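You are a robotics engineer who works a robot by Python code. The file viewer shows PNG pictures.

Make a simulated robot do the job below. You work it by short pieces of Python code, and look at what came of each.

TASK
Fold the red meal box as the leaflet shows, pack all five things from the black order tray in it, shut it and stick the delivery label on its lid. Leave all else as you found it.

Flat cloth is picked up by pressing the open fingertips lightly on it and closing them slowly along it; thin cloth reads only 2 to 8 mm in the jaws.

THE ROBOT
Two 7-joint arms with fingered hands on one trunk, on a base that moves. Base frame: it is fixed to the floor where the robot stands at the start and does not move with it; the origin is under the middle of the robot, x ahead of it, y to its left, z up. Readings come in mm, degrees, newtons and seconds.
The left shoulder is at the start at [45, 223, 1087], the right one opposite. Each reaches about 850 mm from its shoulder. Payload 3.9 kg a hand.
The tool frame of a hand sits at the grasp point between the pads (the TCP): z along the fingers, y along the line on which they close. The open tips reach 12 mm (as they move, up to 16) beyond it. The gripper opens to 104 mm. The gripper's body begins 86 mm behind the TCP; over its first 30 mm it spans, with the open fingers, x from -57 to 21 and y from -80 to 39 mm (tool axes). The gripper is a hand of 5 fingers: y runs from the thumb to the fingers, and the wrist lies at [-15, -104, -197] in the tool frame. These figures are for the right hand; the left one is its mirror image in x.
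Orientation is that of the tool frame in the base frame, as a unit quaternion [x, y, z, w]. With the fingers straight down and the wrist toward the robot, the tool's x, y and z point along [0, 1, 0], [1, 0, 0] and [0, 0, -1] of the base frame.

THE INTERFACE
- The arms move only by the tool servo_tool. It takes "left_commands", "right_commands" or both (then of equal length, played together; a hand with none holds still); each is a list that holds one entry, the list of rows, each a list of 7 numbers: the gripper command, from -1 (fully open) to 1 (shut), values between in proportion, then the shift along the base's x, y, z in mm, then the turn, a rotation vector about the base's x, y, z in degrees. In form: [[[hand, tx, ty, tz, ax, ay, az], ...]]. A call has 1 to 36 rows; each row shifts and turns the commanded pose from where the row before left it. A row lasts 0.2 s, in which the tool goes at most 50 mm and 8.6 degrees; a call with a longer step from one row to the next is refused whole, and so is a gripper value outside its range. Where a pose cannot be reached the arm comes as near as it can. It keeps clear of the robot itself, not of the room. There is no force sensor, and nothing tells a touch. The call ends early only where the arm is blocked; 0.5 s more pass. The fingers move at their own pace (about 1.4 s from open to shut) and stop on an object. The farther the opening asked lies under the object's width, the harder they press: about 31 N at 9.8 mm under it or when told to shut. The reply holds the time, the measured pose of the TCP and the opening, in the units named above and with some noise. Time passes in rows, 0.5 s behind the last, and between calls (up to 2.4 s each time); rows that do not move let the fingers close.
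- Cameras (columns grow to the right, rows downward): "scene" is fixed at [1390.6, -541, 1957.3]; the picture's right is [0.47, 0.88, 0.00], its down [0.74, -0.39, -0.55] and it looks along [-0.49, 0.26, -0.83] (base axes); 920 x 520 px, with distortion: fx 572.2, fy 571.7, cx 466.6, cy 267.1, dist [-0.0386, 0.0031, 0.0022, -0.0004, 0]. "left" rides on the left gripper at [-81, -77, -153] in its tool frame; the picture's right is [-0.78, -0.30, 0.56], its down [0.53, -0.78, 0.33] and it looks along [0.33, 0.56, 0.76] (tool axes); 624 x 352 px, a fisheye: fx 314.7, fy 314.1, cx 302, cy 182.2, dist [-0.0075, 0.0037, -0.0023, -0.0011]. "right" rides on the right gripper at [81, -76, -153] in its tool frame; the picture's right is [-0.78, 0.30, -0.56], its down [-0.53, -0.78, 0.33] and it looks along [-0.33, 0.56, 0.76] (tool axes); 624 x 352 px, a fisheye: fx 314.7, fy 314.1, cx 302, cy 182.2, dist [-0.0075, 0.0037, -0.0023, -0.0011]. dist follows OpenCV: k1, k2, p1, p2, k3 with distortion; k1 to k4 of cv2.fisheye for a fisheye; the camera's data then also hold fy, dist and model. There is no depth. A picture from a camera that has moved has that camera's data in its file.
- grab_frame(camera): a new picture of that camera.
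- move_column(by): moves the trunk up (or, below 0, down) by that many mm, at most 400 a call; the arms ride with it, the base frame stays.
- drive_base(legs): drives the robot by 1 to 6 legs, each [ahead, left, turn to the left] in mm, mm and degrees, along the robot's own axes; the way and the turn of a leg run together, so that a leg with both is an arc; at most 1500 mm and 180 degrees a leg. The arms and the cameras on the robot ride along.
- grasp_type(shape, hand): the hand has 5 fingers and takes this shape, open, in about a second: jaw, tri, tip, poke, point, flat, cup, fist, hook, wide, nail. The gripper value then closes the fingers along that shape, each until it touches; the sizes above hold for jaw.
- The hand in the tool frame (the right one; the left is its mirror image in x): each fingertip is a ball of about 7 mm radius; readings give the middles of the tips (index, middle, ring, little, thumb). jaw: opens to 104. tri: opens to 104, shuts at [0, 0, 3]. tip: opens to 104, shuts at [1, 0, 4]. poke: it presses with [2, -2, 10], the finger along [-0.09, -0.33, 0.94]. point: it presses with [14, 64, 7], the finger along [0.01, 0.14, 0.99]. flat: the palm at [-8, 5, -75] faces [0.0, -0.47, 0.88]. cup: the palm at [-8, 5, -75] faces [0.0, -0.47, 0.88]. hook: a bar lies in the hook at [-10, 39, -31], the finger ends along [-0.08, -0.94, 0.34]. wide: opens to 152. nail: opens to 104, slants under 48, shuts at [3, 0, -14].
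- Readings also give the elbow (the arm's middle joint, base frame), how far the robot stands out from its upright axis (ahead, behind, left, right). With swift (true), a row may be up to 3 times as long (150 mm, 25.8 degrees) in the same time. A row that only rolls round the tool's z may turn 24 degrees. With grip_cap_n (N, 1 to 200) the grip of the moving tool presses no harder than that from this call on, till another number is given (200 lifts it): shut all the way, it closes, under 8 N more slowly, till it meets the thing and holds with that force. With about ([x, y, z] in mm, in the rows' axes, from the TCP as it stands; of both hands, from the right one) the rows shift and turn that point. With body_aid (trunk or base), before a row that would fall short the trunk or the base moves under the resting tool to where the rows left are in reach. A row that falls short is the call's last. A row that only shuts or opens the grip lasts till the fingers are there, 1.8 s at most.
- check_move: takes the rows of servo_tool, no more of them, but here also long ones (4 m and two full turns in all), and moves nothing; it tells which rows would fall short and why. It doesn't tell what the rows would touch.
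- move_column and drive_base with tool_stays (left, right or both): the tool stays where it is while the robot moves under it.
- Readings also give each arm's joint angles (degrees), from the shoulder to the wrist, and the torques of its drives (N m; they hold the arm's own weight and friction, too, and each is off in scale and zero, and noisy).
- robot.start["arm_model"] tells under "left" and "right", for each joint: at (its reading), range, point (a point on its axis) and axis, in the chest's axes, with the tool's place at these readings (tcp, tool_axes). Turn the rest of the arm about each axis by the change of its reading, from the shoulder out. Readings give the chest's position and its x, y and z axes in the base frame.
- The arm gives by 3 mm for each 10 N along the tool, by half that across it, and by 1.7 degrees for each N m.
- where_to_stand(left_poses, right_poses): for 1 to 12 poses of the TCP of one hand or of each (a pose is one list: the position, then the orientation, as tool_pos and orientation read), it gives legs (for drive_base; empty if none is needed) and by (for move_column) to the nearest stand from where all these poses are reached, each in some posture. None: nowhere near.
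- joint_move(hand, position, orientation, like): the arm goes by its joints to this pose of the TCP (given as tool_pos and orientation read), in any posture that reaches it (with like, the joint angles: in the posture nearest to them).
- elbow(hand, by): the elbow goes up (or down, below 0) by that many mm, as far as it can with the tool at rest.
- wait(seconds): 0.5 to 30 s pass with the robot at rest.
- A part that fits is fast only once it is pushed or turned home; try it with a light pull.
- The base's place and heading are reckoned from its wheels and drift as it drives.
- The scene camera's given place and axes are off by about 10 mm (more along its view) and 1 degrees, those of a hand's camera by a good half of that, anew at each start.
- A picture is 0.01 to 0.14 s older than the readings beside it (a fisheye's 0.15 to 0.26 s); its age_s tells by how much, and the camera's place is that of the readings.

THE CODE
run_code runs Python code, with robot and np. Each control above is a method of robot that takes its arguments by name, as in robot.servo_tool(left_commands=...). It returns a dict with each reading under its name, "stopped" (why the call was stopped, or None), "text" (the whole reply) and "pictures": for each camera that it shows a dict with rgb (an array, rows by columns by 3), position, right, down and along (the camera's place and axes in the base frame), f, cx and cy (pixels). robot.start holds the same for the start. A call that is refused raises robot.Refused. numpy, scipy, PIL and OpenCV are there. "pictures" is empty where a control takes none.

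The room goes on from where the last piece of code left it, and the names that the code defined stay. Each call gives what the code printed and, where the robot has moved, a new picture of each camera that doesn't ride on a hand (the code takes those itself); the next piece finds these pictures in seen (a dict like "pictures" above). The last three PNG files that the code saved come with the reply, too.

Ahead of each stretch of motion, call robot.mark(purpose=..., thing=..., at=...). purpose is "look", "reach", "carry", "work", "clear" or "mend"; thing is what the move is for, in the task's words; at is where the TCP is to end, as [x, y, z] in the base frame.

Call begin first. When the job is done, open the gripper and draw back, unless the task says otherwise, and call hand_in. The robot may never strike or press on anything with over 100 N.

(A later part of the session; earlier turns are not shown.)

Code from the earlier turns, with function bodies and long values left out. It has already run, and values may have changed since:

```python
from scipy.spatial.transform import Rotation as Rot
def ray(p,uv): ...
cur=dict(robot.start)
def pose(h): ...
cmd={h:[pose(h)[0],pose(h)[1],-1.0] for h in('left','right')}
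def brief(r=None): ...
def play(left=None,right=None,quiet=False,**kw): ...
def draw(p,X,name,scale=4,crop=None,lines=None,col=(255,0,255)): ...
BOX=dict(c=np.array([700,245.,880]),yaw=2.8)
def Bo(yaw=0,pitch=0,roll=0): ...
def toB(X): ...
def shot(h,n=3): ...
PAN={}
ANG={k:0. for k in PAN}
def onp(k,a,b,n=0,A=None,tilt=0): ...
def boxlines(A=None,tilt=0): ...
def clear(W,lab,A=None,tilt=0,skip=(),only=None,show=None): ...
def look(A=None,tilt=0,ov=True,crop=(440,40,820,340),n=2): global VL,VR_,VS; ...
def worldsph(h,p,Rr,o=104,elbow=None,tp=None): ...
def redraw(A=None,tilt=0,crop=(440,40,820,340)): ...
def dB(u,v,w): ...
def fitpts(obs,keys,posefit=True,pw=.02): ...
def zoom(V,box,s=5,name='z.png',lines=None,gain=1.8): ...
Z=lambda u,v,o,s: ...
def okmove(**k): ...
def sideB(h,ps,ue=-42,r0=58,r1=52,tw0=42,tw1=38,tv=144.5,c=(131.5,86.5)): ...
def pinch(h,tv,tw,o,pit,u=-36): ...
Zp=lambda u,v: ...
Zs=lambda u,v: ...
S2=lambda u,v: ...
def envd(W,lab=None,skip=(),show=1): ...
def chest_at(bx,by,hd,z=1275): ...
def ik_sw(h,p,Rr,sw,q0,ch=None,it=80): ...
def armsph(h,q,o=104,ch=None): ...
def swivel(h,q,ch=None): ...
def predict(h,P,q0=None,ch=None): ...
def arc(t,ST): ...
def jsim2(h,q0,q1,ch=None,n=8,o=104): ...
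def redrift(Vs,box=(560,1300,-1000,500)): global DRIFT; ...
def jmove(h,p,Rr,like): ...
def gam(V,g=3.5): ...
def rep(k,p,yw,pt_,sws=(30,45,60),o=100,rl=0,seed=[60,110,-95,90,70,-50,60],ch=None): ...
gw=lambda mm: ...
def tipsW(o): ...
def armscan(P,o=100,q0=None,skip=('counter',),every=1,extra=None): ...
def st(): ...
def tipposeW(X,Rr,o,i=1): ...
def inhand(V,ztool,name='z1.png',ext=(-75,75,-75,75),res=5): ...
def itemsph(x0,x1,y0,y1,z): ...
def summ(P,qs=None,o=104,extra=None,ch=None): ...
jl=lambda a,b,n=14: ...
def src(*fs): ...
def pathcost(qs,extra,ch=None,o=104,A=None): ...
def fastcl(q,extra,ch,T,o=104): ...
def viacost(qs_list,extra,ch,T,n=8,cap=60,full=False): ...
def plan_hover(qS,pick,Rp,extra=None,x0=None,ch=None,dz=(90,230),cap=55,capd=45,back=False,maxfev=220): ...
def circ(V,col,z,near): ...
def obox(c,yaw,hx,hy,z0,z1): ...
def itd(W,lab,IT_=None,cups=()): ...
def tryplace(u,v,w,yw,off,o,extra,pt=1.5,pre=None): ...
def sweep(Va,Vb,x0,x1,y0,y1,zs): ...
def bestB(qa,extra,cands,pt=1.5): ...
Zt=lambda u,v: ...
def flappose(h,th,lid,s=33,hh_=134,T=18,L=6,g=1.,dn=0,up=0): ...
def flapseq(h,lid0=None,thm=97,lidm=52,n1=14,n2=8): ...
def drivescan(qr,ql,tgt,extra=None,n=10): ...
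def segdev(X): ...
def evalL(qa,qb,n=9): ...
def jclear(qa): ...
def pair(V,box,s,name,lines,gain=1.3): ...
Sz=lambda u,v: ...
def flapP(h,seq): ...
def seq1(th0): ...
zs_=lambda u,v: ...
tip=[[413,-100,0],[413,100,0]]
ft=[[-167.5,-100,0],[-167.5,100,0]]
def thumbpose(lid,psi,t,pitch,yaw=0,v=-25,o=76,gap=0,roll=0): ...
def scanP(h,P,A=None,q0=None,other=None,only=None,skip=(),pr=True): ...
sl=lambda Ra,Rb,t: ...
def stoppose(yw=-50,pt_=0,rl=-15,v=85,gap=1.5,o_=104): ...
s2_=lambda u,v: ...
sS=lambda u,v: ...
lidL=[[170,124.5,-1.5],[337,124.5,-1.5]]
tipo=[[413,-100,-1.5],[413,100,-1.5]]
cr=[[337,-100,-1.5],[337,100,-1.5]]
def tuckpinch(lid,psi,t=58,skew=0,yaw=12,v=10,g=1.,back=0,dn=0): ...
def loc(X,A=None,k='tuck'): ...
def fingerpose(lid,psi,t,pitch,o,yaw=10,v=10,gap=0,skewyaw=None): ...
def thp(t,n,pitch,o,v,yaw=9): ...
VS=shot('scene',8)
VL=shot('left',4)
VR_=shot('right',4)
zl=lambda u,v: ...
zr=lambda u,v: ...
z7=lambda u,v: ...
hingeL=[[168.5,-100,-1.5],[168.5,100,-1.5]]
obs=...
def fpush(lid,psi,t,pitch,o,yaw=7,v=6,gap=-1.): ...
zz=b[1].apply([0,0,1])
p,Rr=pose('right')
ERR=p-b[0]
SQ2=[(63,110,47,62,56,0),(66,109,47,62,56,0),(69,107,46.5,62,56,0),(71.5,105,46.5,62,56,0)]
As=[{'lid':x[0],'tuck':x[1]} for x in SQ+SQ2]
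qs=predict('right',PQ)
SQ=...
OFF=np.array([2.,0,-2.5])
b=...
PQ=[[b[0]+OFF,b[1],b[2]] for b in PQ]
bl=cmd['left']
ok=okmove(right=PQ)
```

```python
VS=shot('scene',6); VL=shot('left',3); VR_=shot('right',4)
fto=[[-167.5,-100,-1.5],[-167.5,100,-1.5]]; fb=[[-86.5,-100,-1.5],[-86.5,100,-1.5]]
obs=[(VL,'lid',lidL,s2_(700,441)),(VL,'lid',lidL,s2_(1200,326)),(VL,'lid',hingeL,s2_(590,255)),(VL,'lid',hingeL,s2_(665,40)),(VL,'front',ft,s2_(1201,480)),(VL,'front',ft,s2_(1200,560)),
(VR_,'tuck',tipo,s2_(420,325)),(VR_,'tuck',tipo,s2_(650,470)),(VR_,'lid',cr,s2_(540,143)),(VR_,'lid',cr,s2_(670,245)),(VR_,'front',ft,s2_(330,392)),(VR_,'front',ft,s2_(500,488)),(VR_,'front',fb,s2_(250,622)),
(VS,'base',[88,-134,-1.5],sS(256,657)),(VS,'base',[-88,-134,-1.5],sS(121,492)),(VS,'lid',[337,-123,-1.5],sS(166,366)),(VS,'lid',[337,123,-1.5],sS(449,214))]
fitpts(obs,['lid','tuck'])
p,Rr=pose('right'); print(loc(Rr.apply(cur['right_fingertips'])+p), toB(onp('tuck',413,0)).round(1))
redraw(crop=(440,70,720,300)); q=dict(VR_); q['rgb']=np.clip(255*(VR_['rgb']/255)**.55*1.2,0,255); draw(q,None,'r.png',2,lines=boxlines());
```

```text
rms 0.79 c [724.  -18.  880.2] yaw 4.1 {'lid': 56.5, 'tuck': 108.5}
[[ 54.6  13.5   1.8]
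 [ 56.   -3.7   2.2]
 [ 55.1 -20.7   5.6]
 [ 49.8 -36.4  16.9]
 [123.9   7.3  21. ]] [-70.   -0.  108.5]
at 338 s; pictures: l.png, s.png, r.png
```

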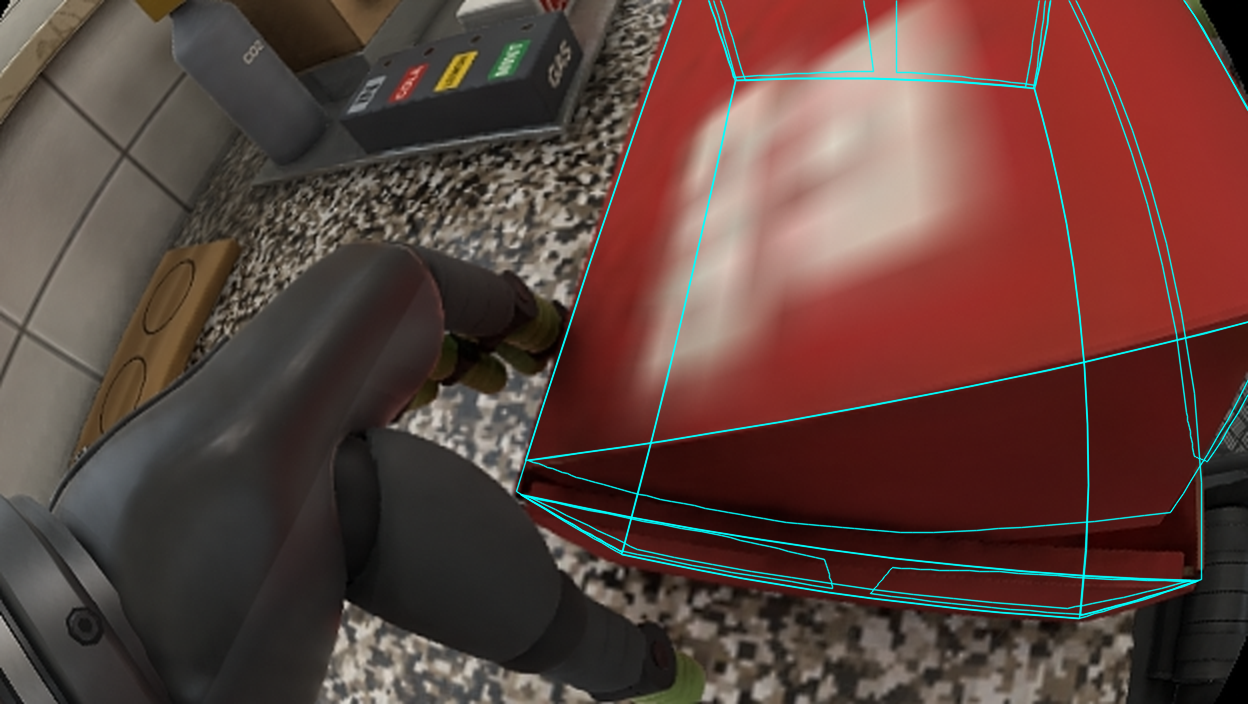

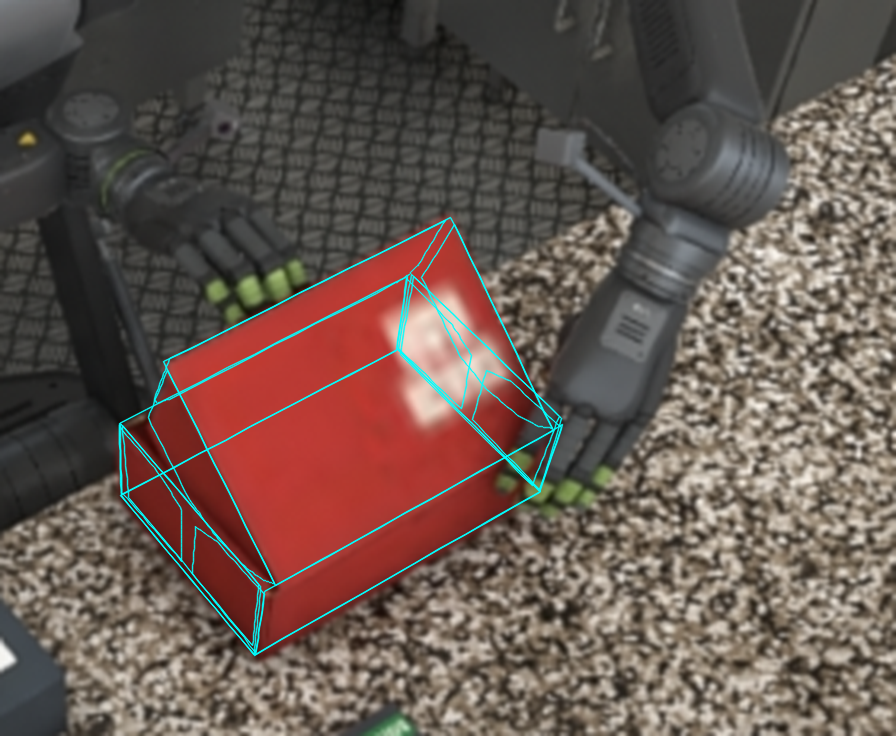

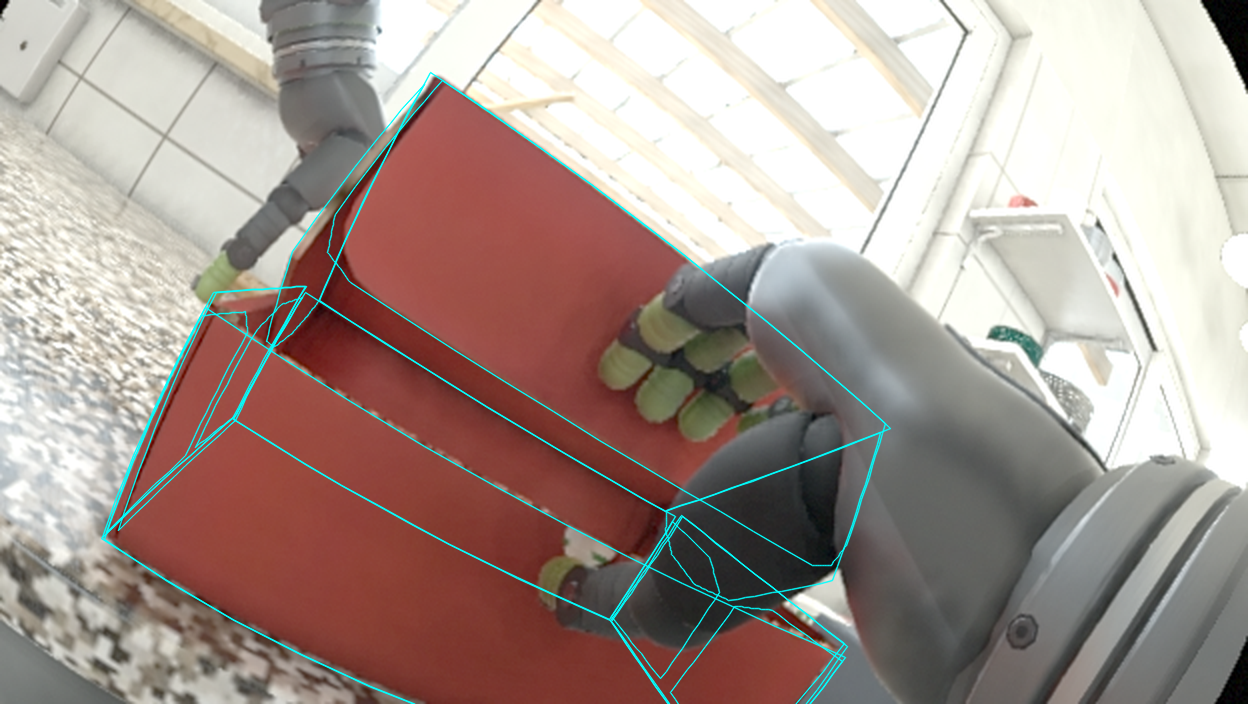

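```python
import inspect
brief()
print(BOX, ANG, OFF)
look()
```

```text
left [790.2 107.2 946.6] err [1.2 0.8 1.7] ang [-0.1 -0.2  0.2] open 101.0 jaw q [70.4, 29.5, -79.7, 58.0, 107.3, -54.5, -31.2]
right [636.  -17.2 981.1] err [-2.1  0.2  3.2] ang [ 0.1 -0.2  0.1] open 56.6 wide q [33.6, 22.9, -89.9, 111.2, -61.8, -85.5, 92.0]
t 338.4 base [216.5, -26.2, 0.4] trunk [-394.0, -3.0] chest [186.5, -19.8, 1278.9]
{'c': array([724. , -18. , 880.2]), 'yaw': np.float64(4.137622776964981)} {'base': 0.0, 'front': 88, 'back': 88.01226155294688, 'lid': 56.51380089541991, 'tuck': 108.52069561490022, 'dustL': 90, 'feL': 90, 'beL': 90, 'sideL': 90, 'inL': 178, 'dustR': 90, 'feR': 90, 'beR': 90, 'sideR': 90, 'inR': 178} [ 2.   0.  -2.5]
at 338 s; pictures: l.png, r.png, s.png
```

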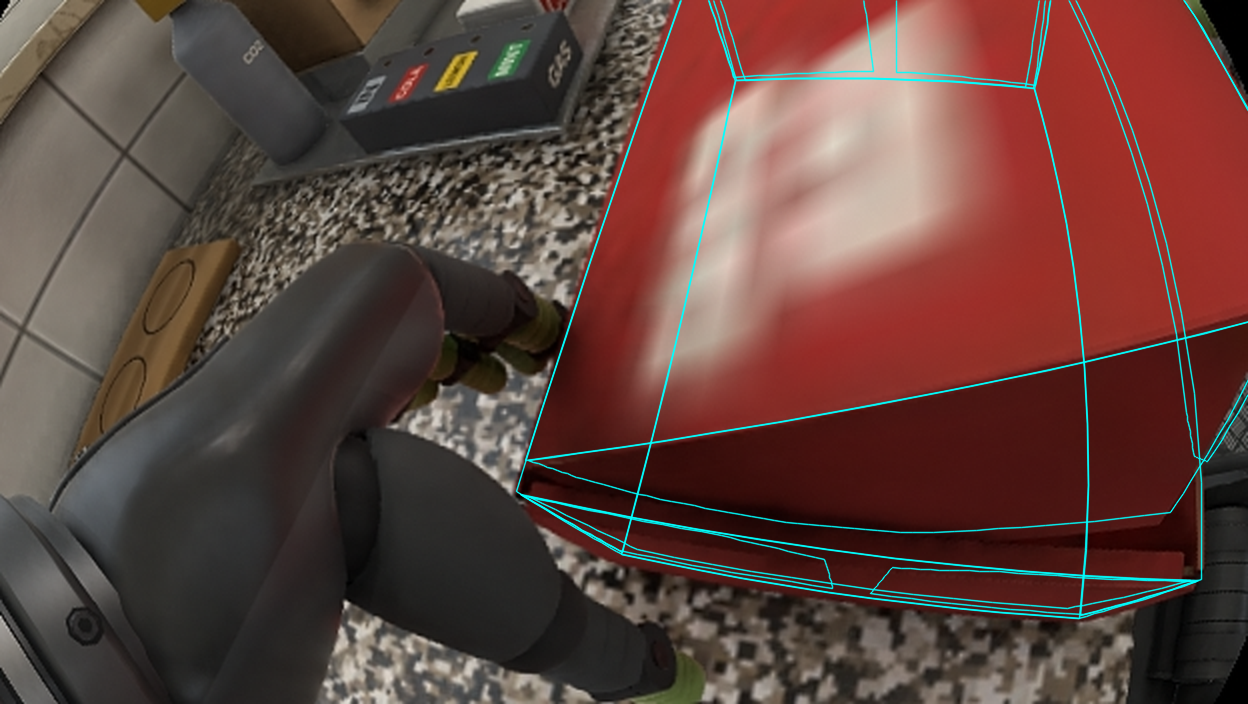

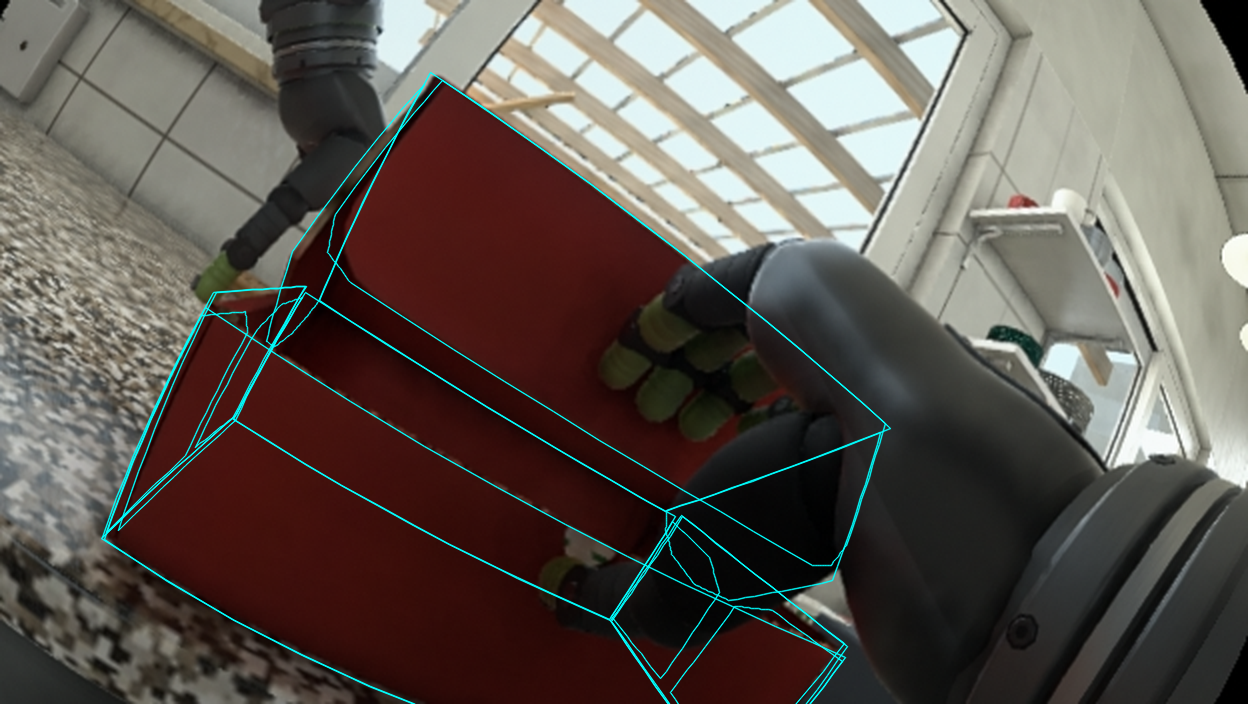

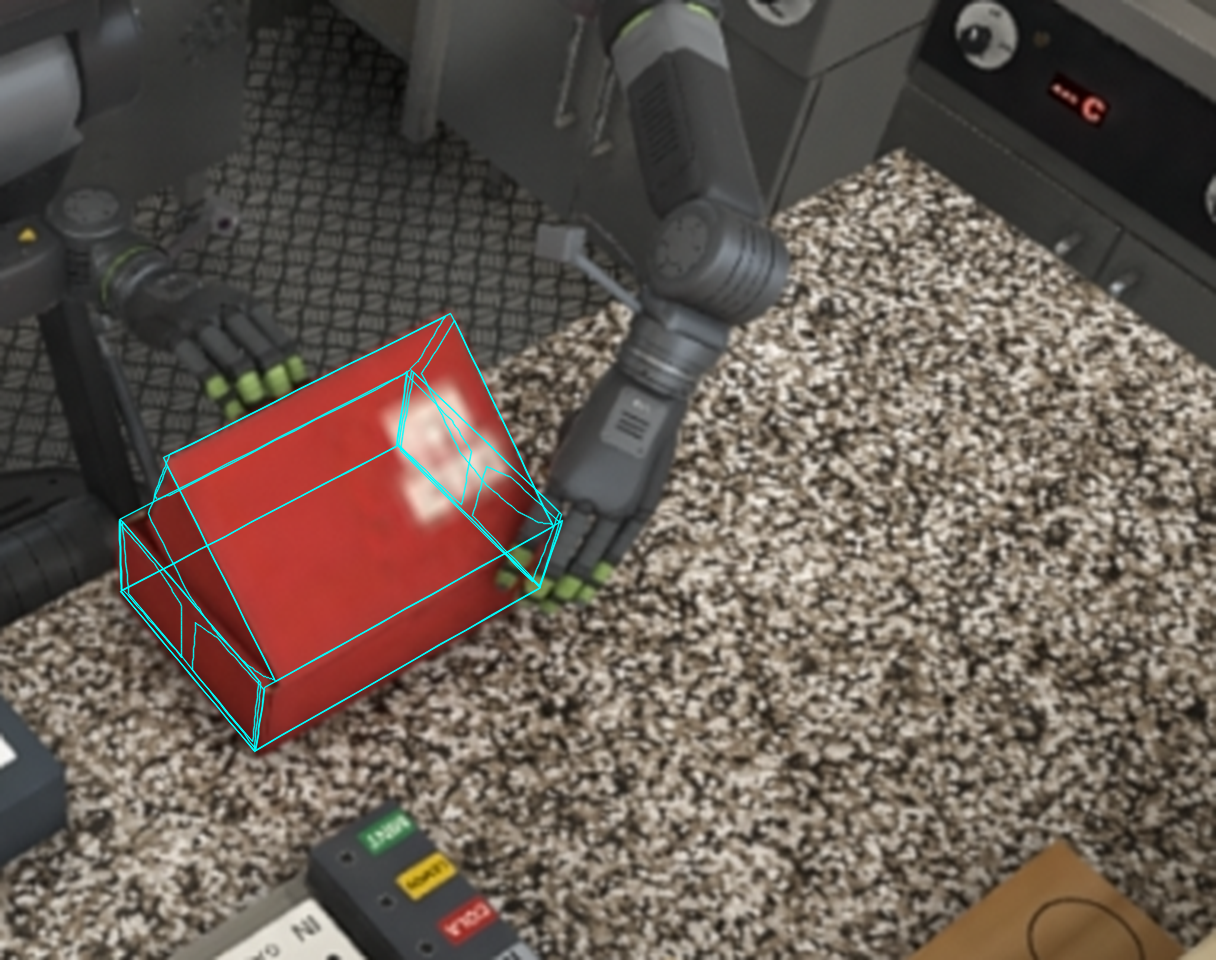

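```python
try: print(PAN)
except Exception as e: print(e)
p,Rr=pose('right')[:2]
tp=tipsW(56.6)
X=np.array([p+Rr.apply(t) for t in tp]); print('tips box',np.array([toB(x) for x in X]).round(1)); print('tips tuck',loc(X))
for lid,psi in [(56.5,108.5),(60,108),(63,107),(66,105),(69,103),(72,101),(75,99),(80,96),(85,93),(92,88)]:
    A={'lid':lid,'tuck':psi}
    print(lid,psi,'crease',toB(onp('tuck',337,0,0,A)).round(1),'t55',toB(onp('tuck',337+55,0,-8,A)).round(1),'tip',toB(onp('tuck',337+76,0,0,A)).round(1))
print(toB(onp('front',-168.5,0,0)) )
```

```text
{'base': {'parent': None, 'poly': array([[ -86.5, -133. ,    0. ],
       [ -86.5,  133. ,    0. ],
       [  86.5,  133. ,    0. ],
       [  86.5, -133. ,    0. ]]), 'hp': None, 'hd': None}, 'front': {'parent': 'base', 'poly': array([[ -86.5, -132. ,    0. ],
       [ -86.5,  132. ,    0. ],
       [-167.5,  132. ,    0. ],
       [-167.5, -132. ,    0. ]]), 'hp': array([-86.5,   0. ,   0. ]), 'hd': array([0., 1., 0.])}, 'back': {'parent': 'base', 'poly': array([[  86.5, -132. ,    0. ],
       [  86.5,  132. ,    0. ],
       [ 168.5,  132. ,    0. ],
       [ 168.5, -132. ,    0. ]]), 'hp': array([86.5,  0. ,  0. ]), 'hd': array([ 0., -1.,  0.])}, 'lid': {'parent': 'back', 'poly': array([[ 168.5, -123. ,    0. ],
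       [ 168.5,  123. ,    0. ],
       [ 337. ,  123. ,    0. ],
       [ 337. , -123. ,    0. ]]), 'hp': array([168.5,   0. ,   0. ]), 'hd': array([ 0., -1.,  0.])}, 'tuck': {'parent': 'lid', 'poly': array([[ 337., -118.,    0.],
       [ 337.,  118.,    0.],
       [ 398.,  118.,    0.],
       [ 409.,  113.,    0.],
       [ 413.,  102.,    0.],
       [ 413., -102.,    0.],
       [ 409., -113.,    0.],
       [ 398., -118.,    0.]]), 'hp': array([337.,   0.,   0.]), 'hd': array([ 0., -1.,  0.])}, 'dustL': {'parent': 'lid', 'poly': array([[170., 123.,   0.],
       [174., 138.,   0.],
       [186., 157.,   0.],
       [212., 180.,   0.],
       [243., 194.,   0.],
       [308., 194.,   0.],
       [331., 123.,   0.]]), 'hp': array([  0., 123.,   0.]), 'hd': array([1., 0., 0.])}, 'feL': {'parent': 'front', 'poly': array([[ -89.5,  132. ,    0. ],
       [ -89.5,  212. ,    0. ],
       [-149. ,  212. ,    0. ],
       [-161. ,  187. ,    0. ],
       [-165. ,  132. ,    0. ]]), 'hp': array([  0., 132.,   0.]), 'hd': array([1., 0., 0.])}, 'beL': {'parent': 'back', 'poly': array([[ 89.5, 132. ,   0. ],
       [ 89.5, 212. ,   0. ],
       [149. , 212. ,   0. ],
       [161. , 187. ,   0. ],
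       [165. , 132. ,   0. ]]), 'hp': array([  0., 132.,   0.]), 'hd': array([1., 0., 0.])}, 'sideL': {'parent': 'base', 'poly': array([[-86., 133.,   0.],
       [-86., 218.,   0.],
       [ 86., 218.,   0.],
       [ 86., 133.,   0.]]), 'hp': array([  0., 133.,   0.]), 'hd': array([1., 0., 0.])}, 'inL': {'parent': 'sideL', 'poly': array([[-83.5, 218. ,   0. ],
       [-80. , 301. ,   0. ],
       [ 80. , 301. ,   0. ],
       [ 83.5, 218. ,   0. ]]), 'hp': array([  0., 218.,   0.]), 'hd': array([1., 0., 0.])}, 'dustR': {'parent': 'lid', 'poly': array([[ 170., -123.,    0.],
       [ 174., -138.,    0.],
       [ 186., -157.,    0.],
       [ 212., -180.,    0.],
       [ 243., -194.,    0.],
       [ 308., -194.,    0.],
       [ 331., -123.,    0.]]), 'hp': array([   0., -123.,    0.]), 'hd': array([-1.,  0.,  0.])}, 'feR': {'parent': 'front', 'poly': array([[ -89.5, -132. ,    0. ],
       [ -89.5, -212. ,    0. ],
       [-149. , -212. ,    0. ],
       [-161. , -187. ,    0. ],
       [-165. , -132. ,    0. ]]), 'hp': array([   0., -132.,    0.]), 'hd': array([-1.,  0.,  0.])}, 'beR': {'parent': 'back', 'poly': array([[  89.5, -132. ,    0. ],
       [  89.5, -212. ,    0. ],
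       [ 149. , -212. ,    0. ],
       [ 161. , -187. ,    0. ],
       [ 165. , -132. ,    0. ]]), 'hp': array([   0., -132.,    0.]), 'hd': array([-1.,  0.,  0.])}, 'sideR': {'parent': 'base', 'poly': array([[ -86., -133.,    0.],
       [ -86., -218.,    0.],
       [  86., -218.,    0.],
       [  86., -133.,    0.]]), 'hp': array([   0., -133.,    0.]), 'hd': array([-1.,  0.,  0.])}, 'inR': {'parent': 'sideR', 'poly': array([[ -83.5, -218. ,    0. ],
       [ -80. , -301. ,    0. ],
       [  80. , -301. ,    0. ],
       [  83.5, -218. ,    0. ]]), 'hp': array([   0., -218.,    0.]), 'hd': array([-1.,  0.,  0.])}}
tips box [[ -66.2   13.1  129.1]
 [ -65.7   -3.9  128.8]
 [ -68.6  -20.5  131.7]
 [ -82.5  -35.4  139.4]
 [-104.8    7.2   68.8]]
tips tuck [[ 55.2  13.1   2.3]
 [ 55.4  -3.9   1.8]
 [ 53.4 -20.5   5.4]
 [ 50.1 -35.4  20.9]
 [124.2   7.2  21.6]]
56.5 108.5 crease [-47.9   0.  181.3] t55 [-71.6  -0.  131. ] tip [-70.1   0.  108.6]
60 108 crease [-53.6  -0.  172.7] t55 [-74.6  -0.  121.3] tip [-71.9  -0.   99. ]
63 107 crease [-58.    0.  165.1] t55 [-77.3  -0.  113. ] tip [-73.8   0.   90.8]
66 105 crease [-62.1   0.  157.3] t55 [-80.5   0.  104.8] tip [-76.6   0.   82.7]
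69 103 crease [-65.8  -0.  149.3] t55 [-83.2  -0.   96.5] tip [-79.   -0.   74.4]
72 101 crease [-69.  -0. 141.] t55 [-85.5   0.   88. ] tip [-80.9   0.   66. ]
75 99 crease [-71.8  -0.  132.7] t55 [-87.4  -0.   79.3] tip [-82.4  -0.   57.4]
80 96 crease [-75.5   0.  118.4] t55 [-89.2  -0.   64.6] tip [-83.4  -0.   42.9]
85 93 crease [-77.9   0.  103.9] t55 [-89.7   0.   49.6] tip [-83.2   0.   28.1]
92 88 crease [-79.2  -0.   83.4] t55 [-89.1   0.   28.7] tip [-81.8  -0.    7.5]
[-89.4   0.   83.5]
at 338 s; pictures: none, as the robot has not moved
```

```python
p0=cmd['right'][0].copy(); R_=cmd['right'][1]; g_=cmd['right'][2]
P=[[p0+dB(-5*t,0,-24*t),R_,g_] for t in (.25,.5,.75,1)]
P2=P+[[p0+dB(-9,0,-44),R_,g_]]
scanP('right',P2,A=[{'lid':58,'tuck':108},{'lid':60,'tuck':108},{'lid':62,'tuck':108},{'lid':65,'tuck':108},{'lid':72,'tuck':106}],skip=('tuck',))
robot.mark(purpose='work',thing='lid tuck flap of the red meal box',at=[float(x) for x in P2[-1][0]])
play(right=P)
ANG['lid']=65;ANG['tuck']=107
look(crop=(440,70,720,300))
```

```text
0 [-87, 7, 92] [33, 23, -90, 109, -62, -85, 93] mg 30 err 0.0 d 398 (7.4, 'tip4', 'front') (53, 'counter', 'tip4') 
1 [-88, 7, 86] [33, 23, -90, 108, -63, -85, 94] mg 30 err 0.0 d 402 (8.8, 'tip4', 'front') (47, 'counter', 'tip4') 
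2 [-89, 7, 80] [32, 22, -91, 107, -63, -85, 95] mg 30 err 0.0 d 406 (10.3, 'tip4', 'front') (41, 'counter', 'tip4') 
3 [-91, 7, 74] [32, 22, -91, 106, -64, -85, 96] mg 30 err 0.0 d 409 (11.7, 'tip4', 'front') (35, 'counter', 'tip4') 
4 [-95, 7, 54] [31, 22, -92, 103, -65, -85, 99] mg 30 err 0.0 d 423 (1.5, 'tip3', 'front') (15, 'counter', 'tip4') 
left [790.1 107.1 946.4] err [1.1 0.7 1.5] ang [-0.1 -0.2  0.1] open 100.9 jaw q [70.4, 29.6, -79.8, 58.2, 107.3, -54.4, -31.1]
right [633.  -17.4 956. ] err [-0.1  0.3  2.1] ang [-0.  -0.1  0.1] open 55.3 wide q [31.7, 22.3, -90.7, 107.2, -64.1, -84.9, 95.2]
t 339.6 base [216.5, -26.2, 0.3] trunk [-394.0, -3.0] chest [187.0, -19.8, 1278.9]
at 340 s; pictures: scene, l.png, r.png, s.png
```

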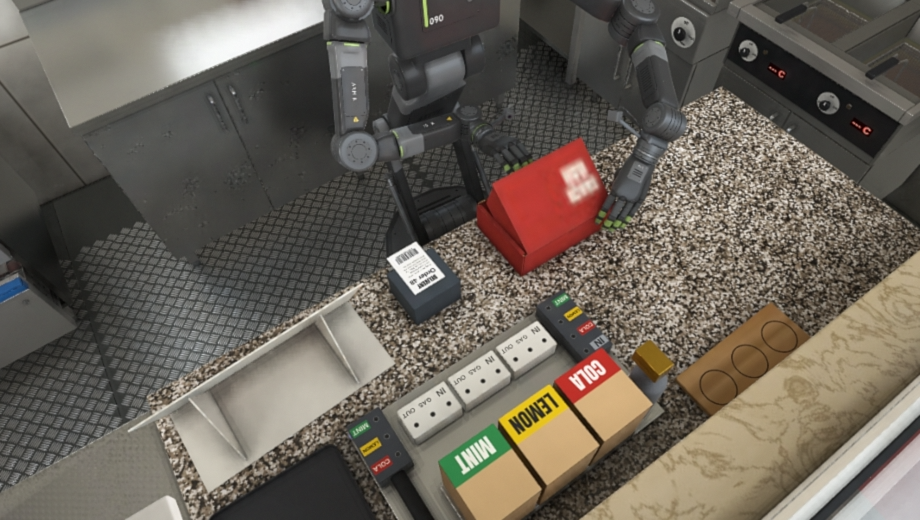

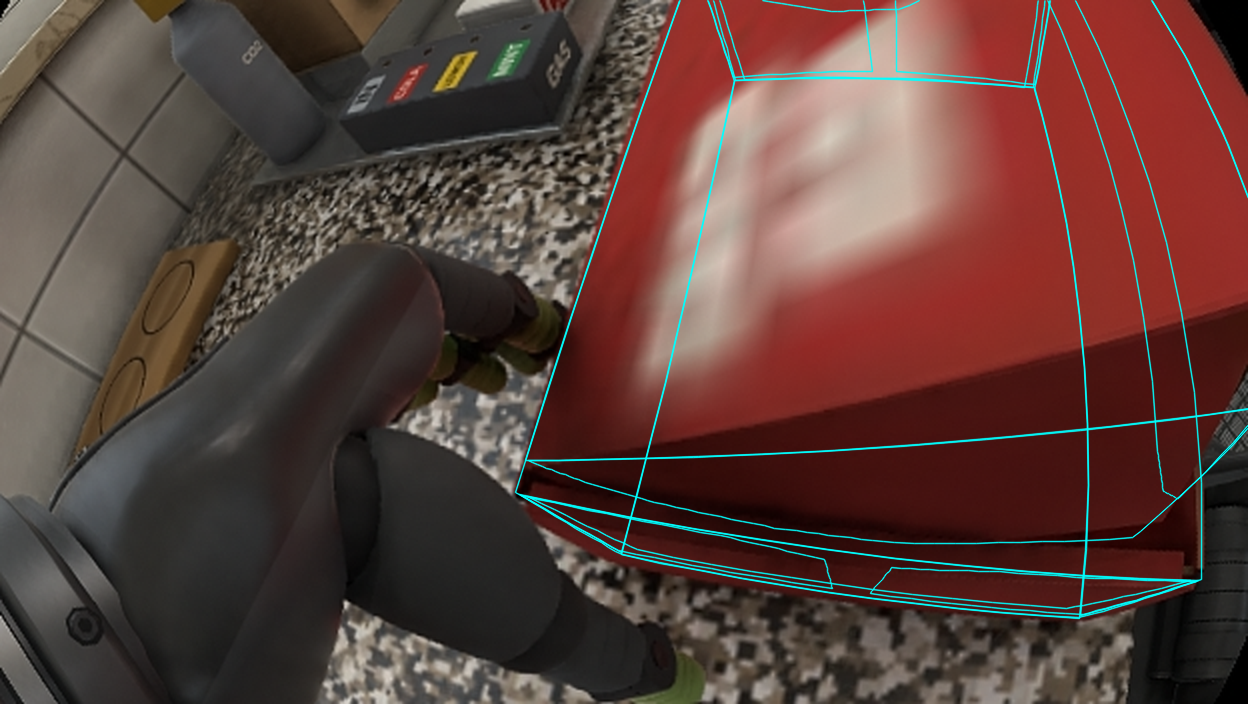

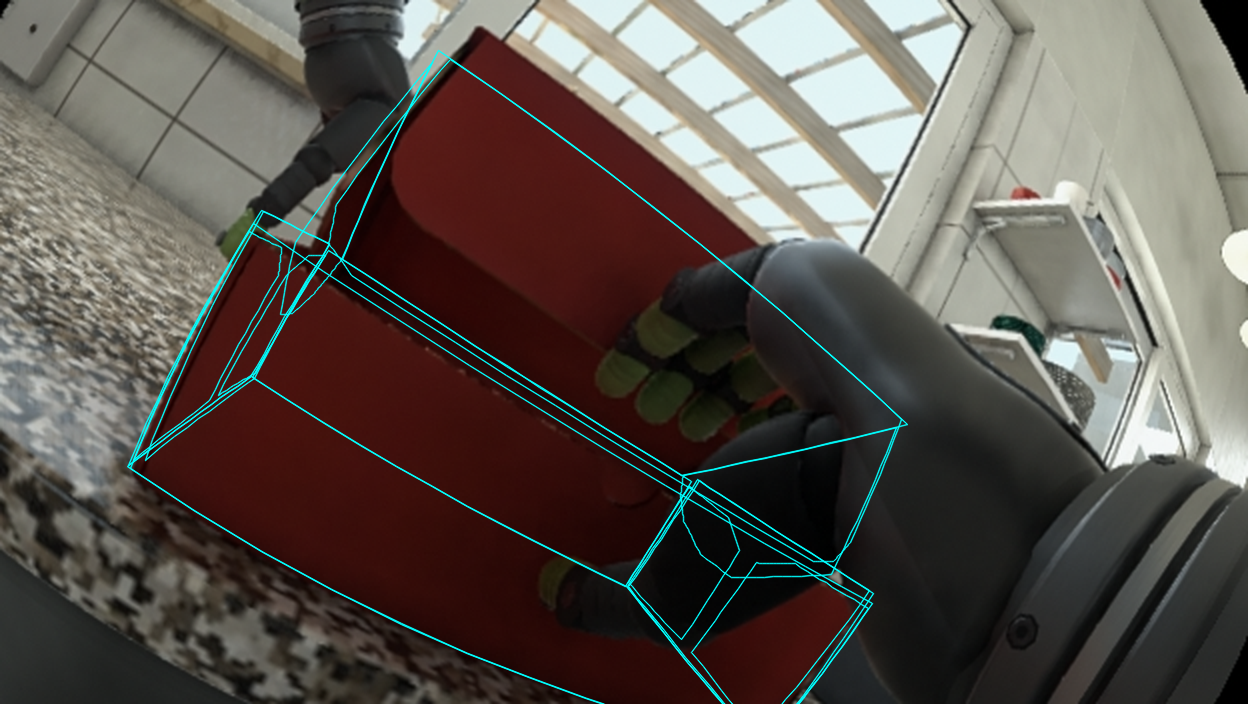

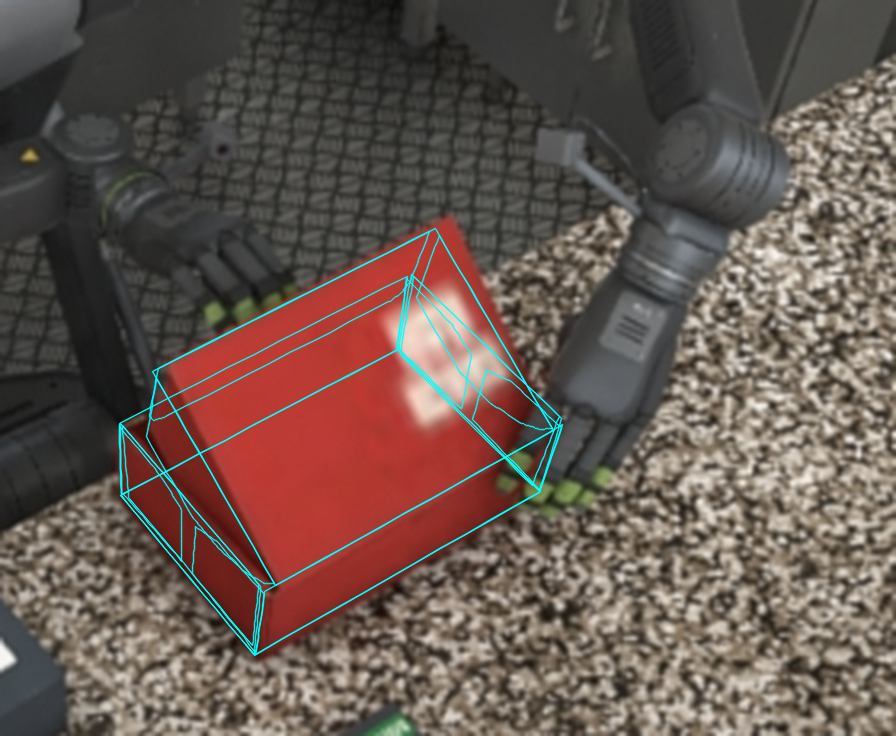

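```python
ANG['lid']=55;ANG['tuck']=100
look(crop=(440,70,720,300),ov=False)
print(lidL,hingeL,cr,tip,tipo,ft,fb)
```

```text
[[170, 124.5, -1.5], [337, 124.5, -1.5]] [[168.5, -100, -1.5], [168.5, 100, -1.5]] [[337, -100, -1.5], [337, 100, -1.5]] [[413, -100, 0], [413, 100, 0]] [[413, -100, -1.5], [413, 100, -1.5]] [[-167.5, -100, 0], [-167.5, 100, 0]] [[-86.5, -100, -1.5], [-86.5, 100, -1.5]]
at 340 s; pictures: l.png, r.png, s.png
```

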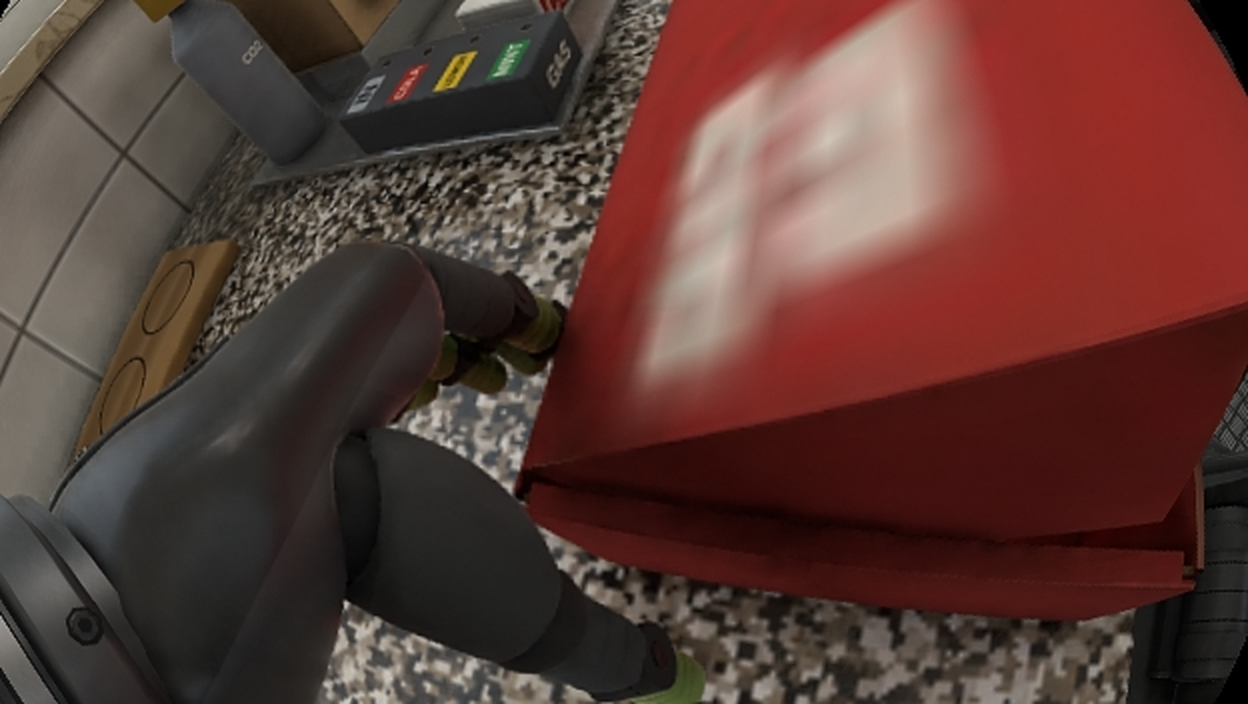

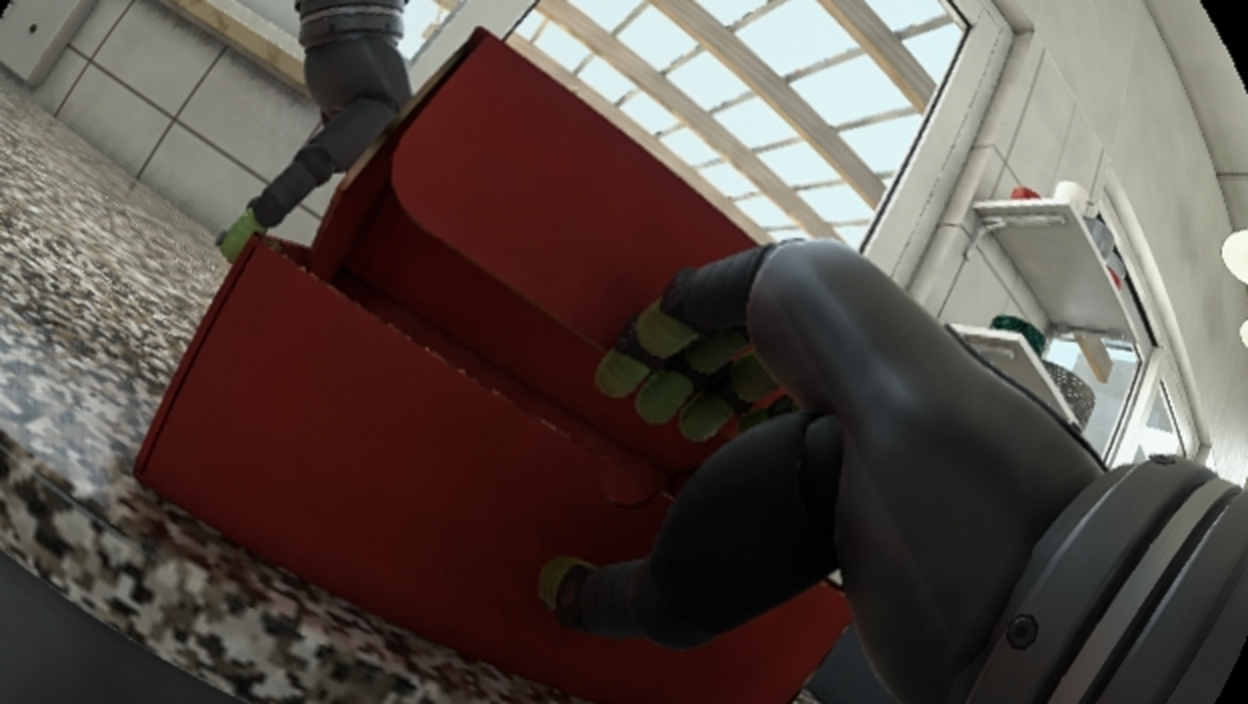

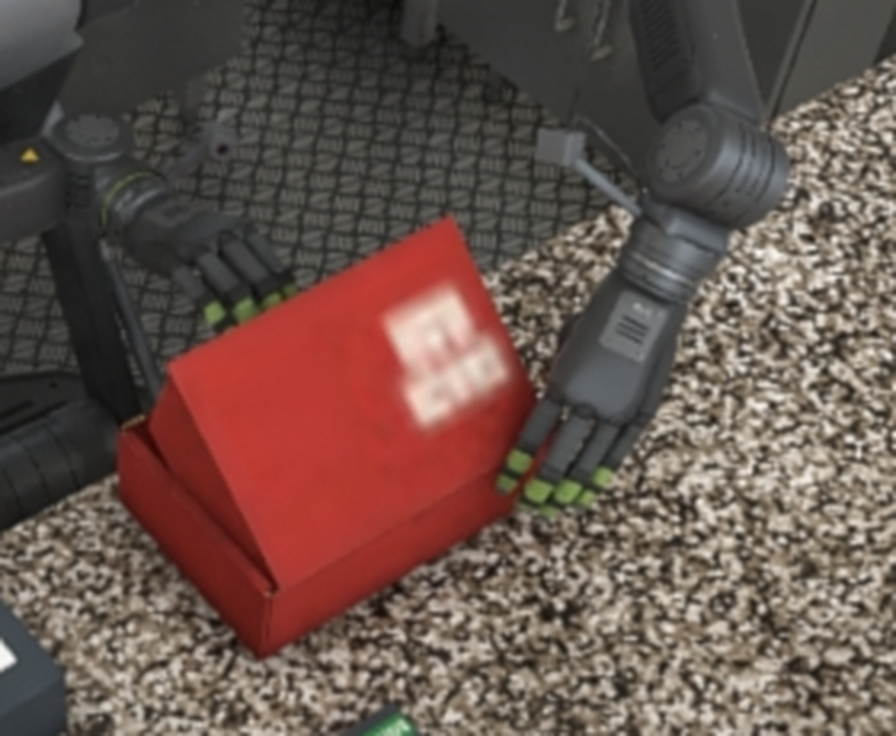

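```python
obs=[(VL,'lid',lidL,s2_(700,435)),(VL,'lid',lidL,s2_(1000,365)),(VL,'lid',lidL,s2_(1230,305)),
(VL,'back',hingeL,s2_(660,20)),(VL,'back',hingeL,s2_(600,220)),(VL,'back',hingeL,s2_(545,400)),
(VR_,'lid',cr,s2_(520,55)),(VR_,'lid',cr,s2_(620,130)),(VR_,'lid',cr,s2_(740,228)),
(VR_,'tuck',tipo,s2_(440,237)),(VR_,'tuck',tipo,s2_(520,293)),(VR_,'tuck',tipo,s2_(590,340)),
(VR_,'front',ft,s2_(340,291)),(VR_,'front',ft,s2_(440,356)),(VR_,'front',ft,s2_(555,428)),
(VR_,'base',fb,s2_(200,520)),(VR_,'base',fb,s2_(350,610)),(VR_,'base',fb,s2_(500,683)),
(VR_,'base',[-86.5,134.5,-1.5],s2_(134,476)),
(VS,'lid',[337,124,-1.5],sS(452,214)),(VS,'lid',[337,-124,-1.5],sS(168,366)),(VS,'base',[87.5,-134,-1.5],sS(260,659)),(VS,'lid',[169,-124,-1.5],sS(278,592))]
fitpts(obs,['lid','tuck','back'])
redraw(crop=(440,70,720,300))
p,Rr=pose('right')[:2]
X=np.array([p+Rr.apply(t) for t in tipsW(55.3)]); print('tips box',np.array([toB(x) for x in X]).round(1)); print('tips tuck',loc(X))
print('crease',toB(onp('tuck',337,0,0)).round(1),'tip',toB(onp('tuck',413,0,0)).round(1))
zoom(VR_,(180,60,420,240),5,'z.png',gain=2.2)
```

```text
rms 1.11 c [723.3 -20.7 880.2] yaw 5.7 {'lid': 59.1, 'tuck': 106.6, 'back': 85.9}
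tips box [[ -68.1   17.6  103.4]
 [ -68.2    0.6  103.1]
 [ -71.5  -15.8  106.1]
 [ -85.6  -30.4  113.8]
 [-106.3   12.7   44.2]]
tips tuck [[ 79.8  17.6  -2.8]
 [ 80.1   0.6  -2.9]
 [ 78.3 -15.8   1.2]
 [ 75.4 -30.4  17.1]
 [148.   12.7  14.7]]
crease [-45.6  -0.  180. ] tip [-69.6   0.  107.9]
at 340 s; pictures: r.png, s.png, z.png
```

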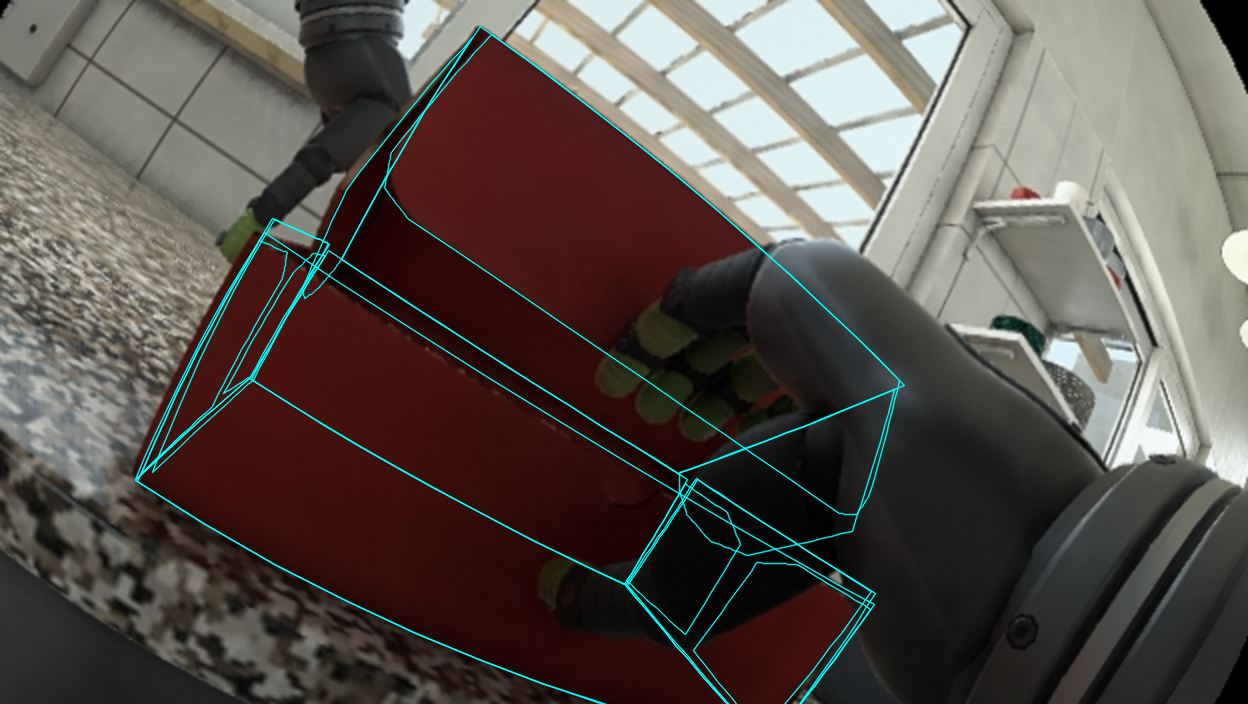

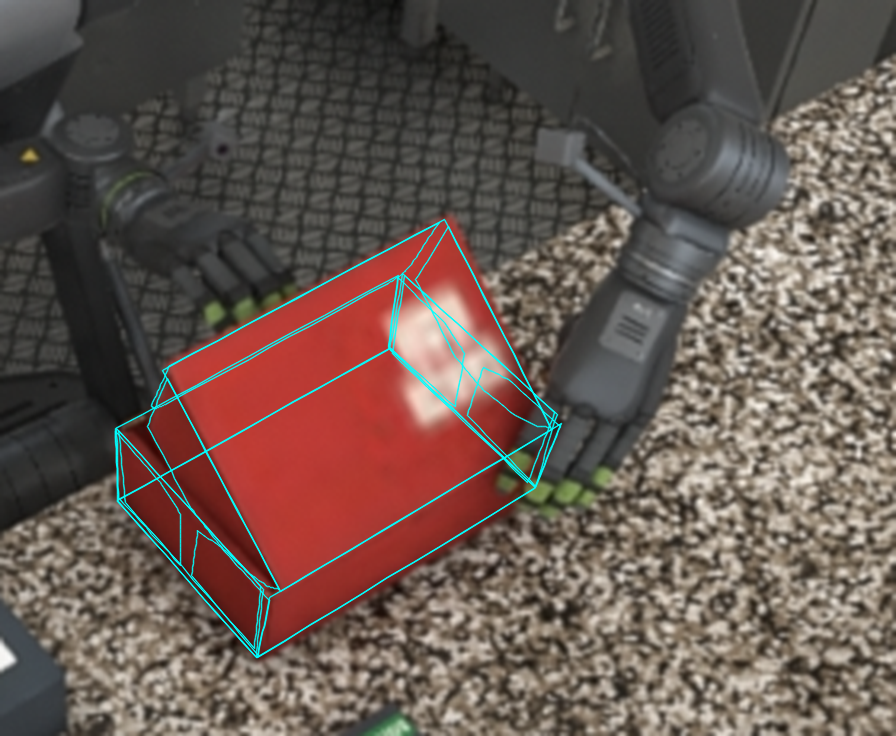

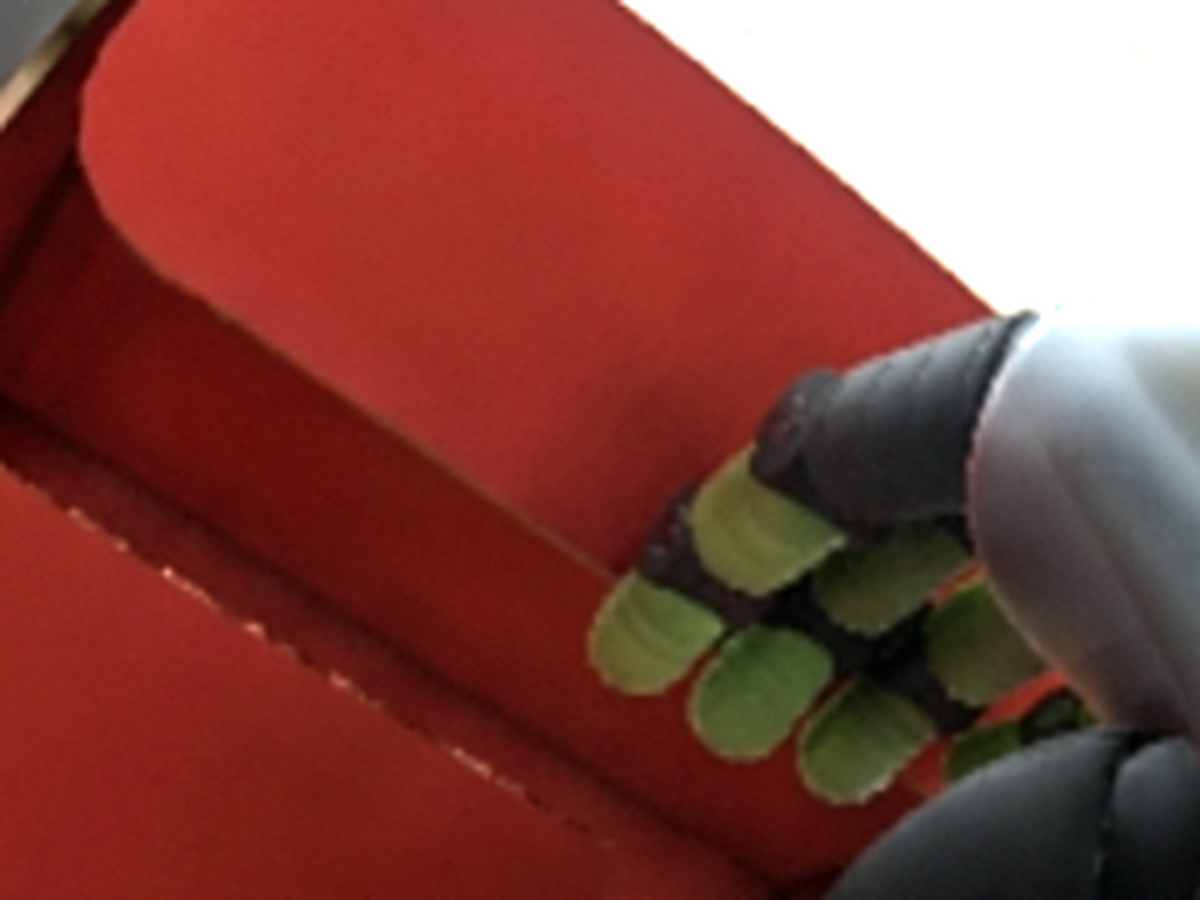

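```python
p,Rr=pose('right')[:2]
def fing(u,v,x=7):
    r=ray(VR_,Z(u,v,(180,60),5))[0]; o=Rr.inv().apply(VR_['position']-p); d=Rr.inv().apply(r); t=(x-o[0])/d[0]; X=o+t*d
    return X.round(1), toB(p+Rr.apply(X)).round(1)
for nm,uv in [('tip',(640,694)),('tipfront',(590,650)),('b1',(605,600)),('dip',(640,565)),('b2',(665,515)),('b3',(700,480)),('b4',(750,445)),('pip',(770,400)),('b5',(820,372)),('b6',(900,350)),('b7',(1020,312)),('pad',(722,628)),('pad2',(770,590)),('pad3',(842,540))]:
    print(nm,*fing(*uv))
print({k:v for k,v in cur.items() if 'tip' in k})
```

```text
tip [ 7.  24.3 -1.9] [-78.1  18.9  97.4]
tipfront [ 7.  39.  17.7] [-53.8  18.2  99.5]
b1 [ 7.  48.5 18.9] [-47.7  18.  106.9]
dip [ 7.  51.6 11.6] [-52.2  18.2 113.5]
b2 [ 7.  60.   9.4] [-49.7  18.1 121.7]
b3 [ 7.  62.9  2.2] [-54.2  18.2 128. ]
b4 [ 7.  63.4 -9. ] [-63.5  18.5 134.4]
pip [  7.   71.3 -10.6] [-60.6  18.4 141.8]
b5 [  7.   69.8 -21.8] [-71.   18.7 146.5]
b6 [  7.   62.5 -39.4] [-89.7  19.3 149.7]
b7 [  7.   54.6 -61.3] [-112.5   19.9  154.6]
pad [  7.   28.6 -17.1] [-88.7  19.2 109.1]
pad2 [  7.   30.7 -25.4] [-94.7  19.4 115.3]
pad3 [  7.   32.5 -37.6] [-104.    19.7  123.3]
{'left_fingertips': [[-5.3, 49.7, 4.8], [10.3, 58.5, 3.8], [28.5, 59.7, 0.3], [43.4, 56.7, -19.1], [0.6, -59.0, 1.3]], 'right_fingertips': [[6.1, 34.4, 4.0], [-11.1, 34.6, 4.9], [-27.8, 34.6, 0.3], [-43.5, 36.9, -12.0], [0.1, -35.9, 3.0]]}
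at 340 s; pictures: none, as the robot has not moved
```

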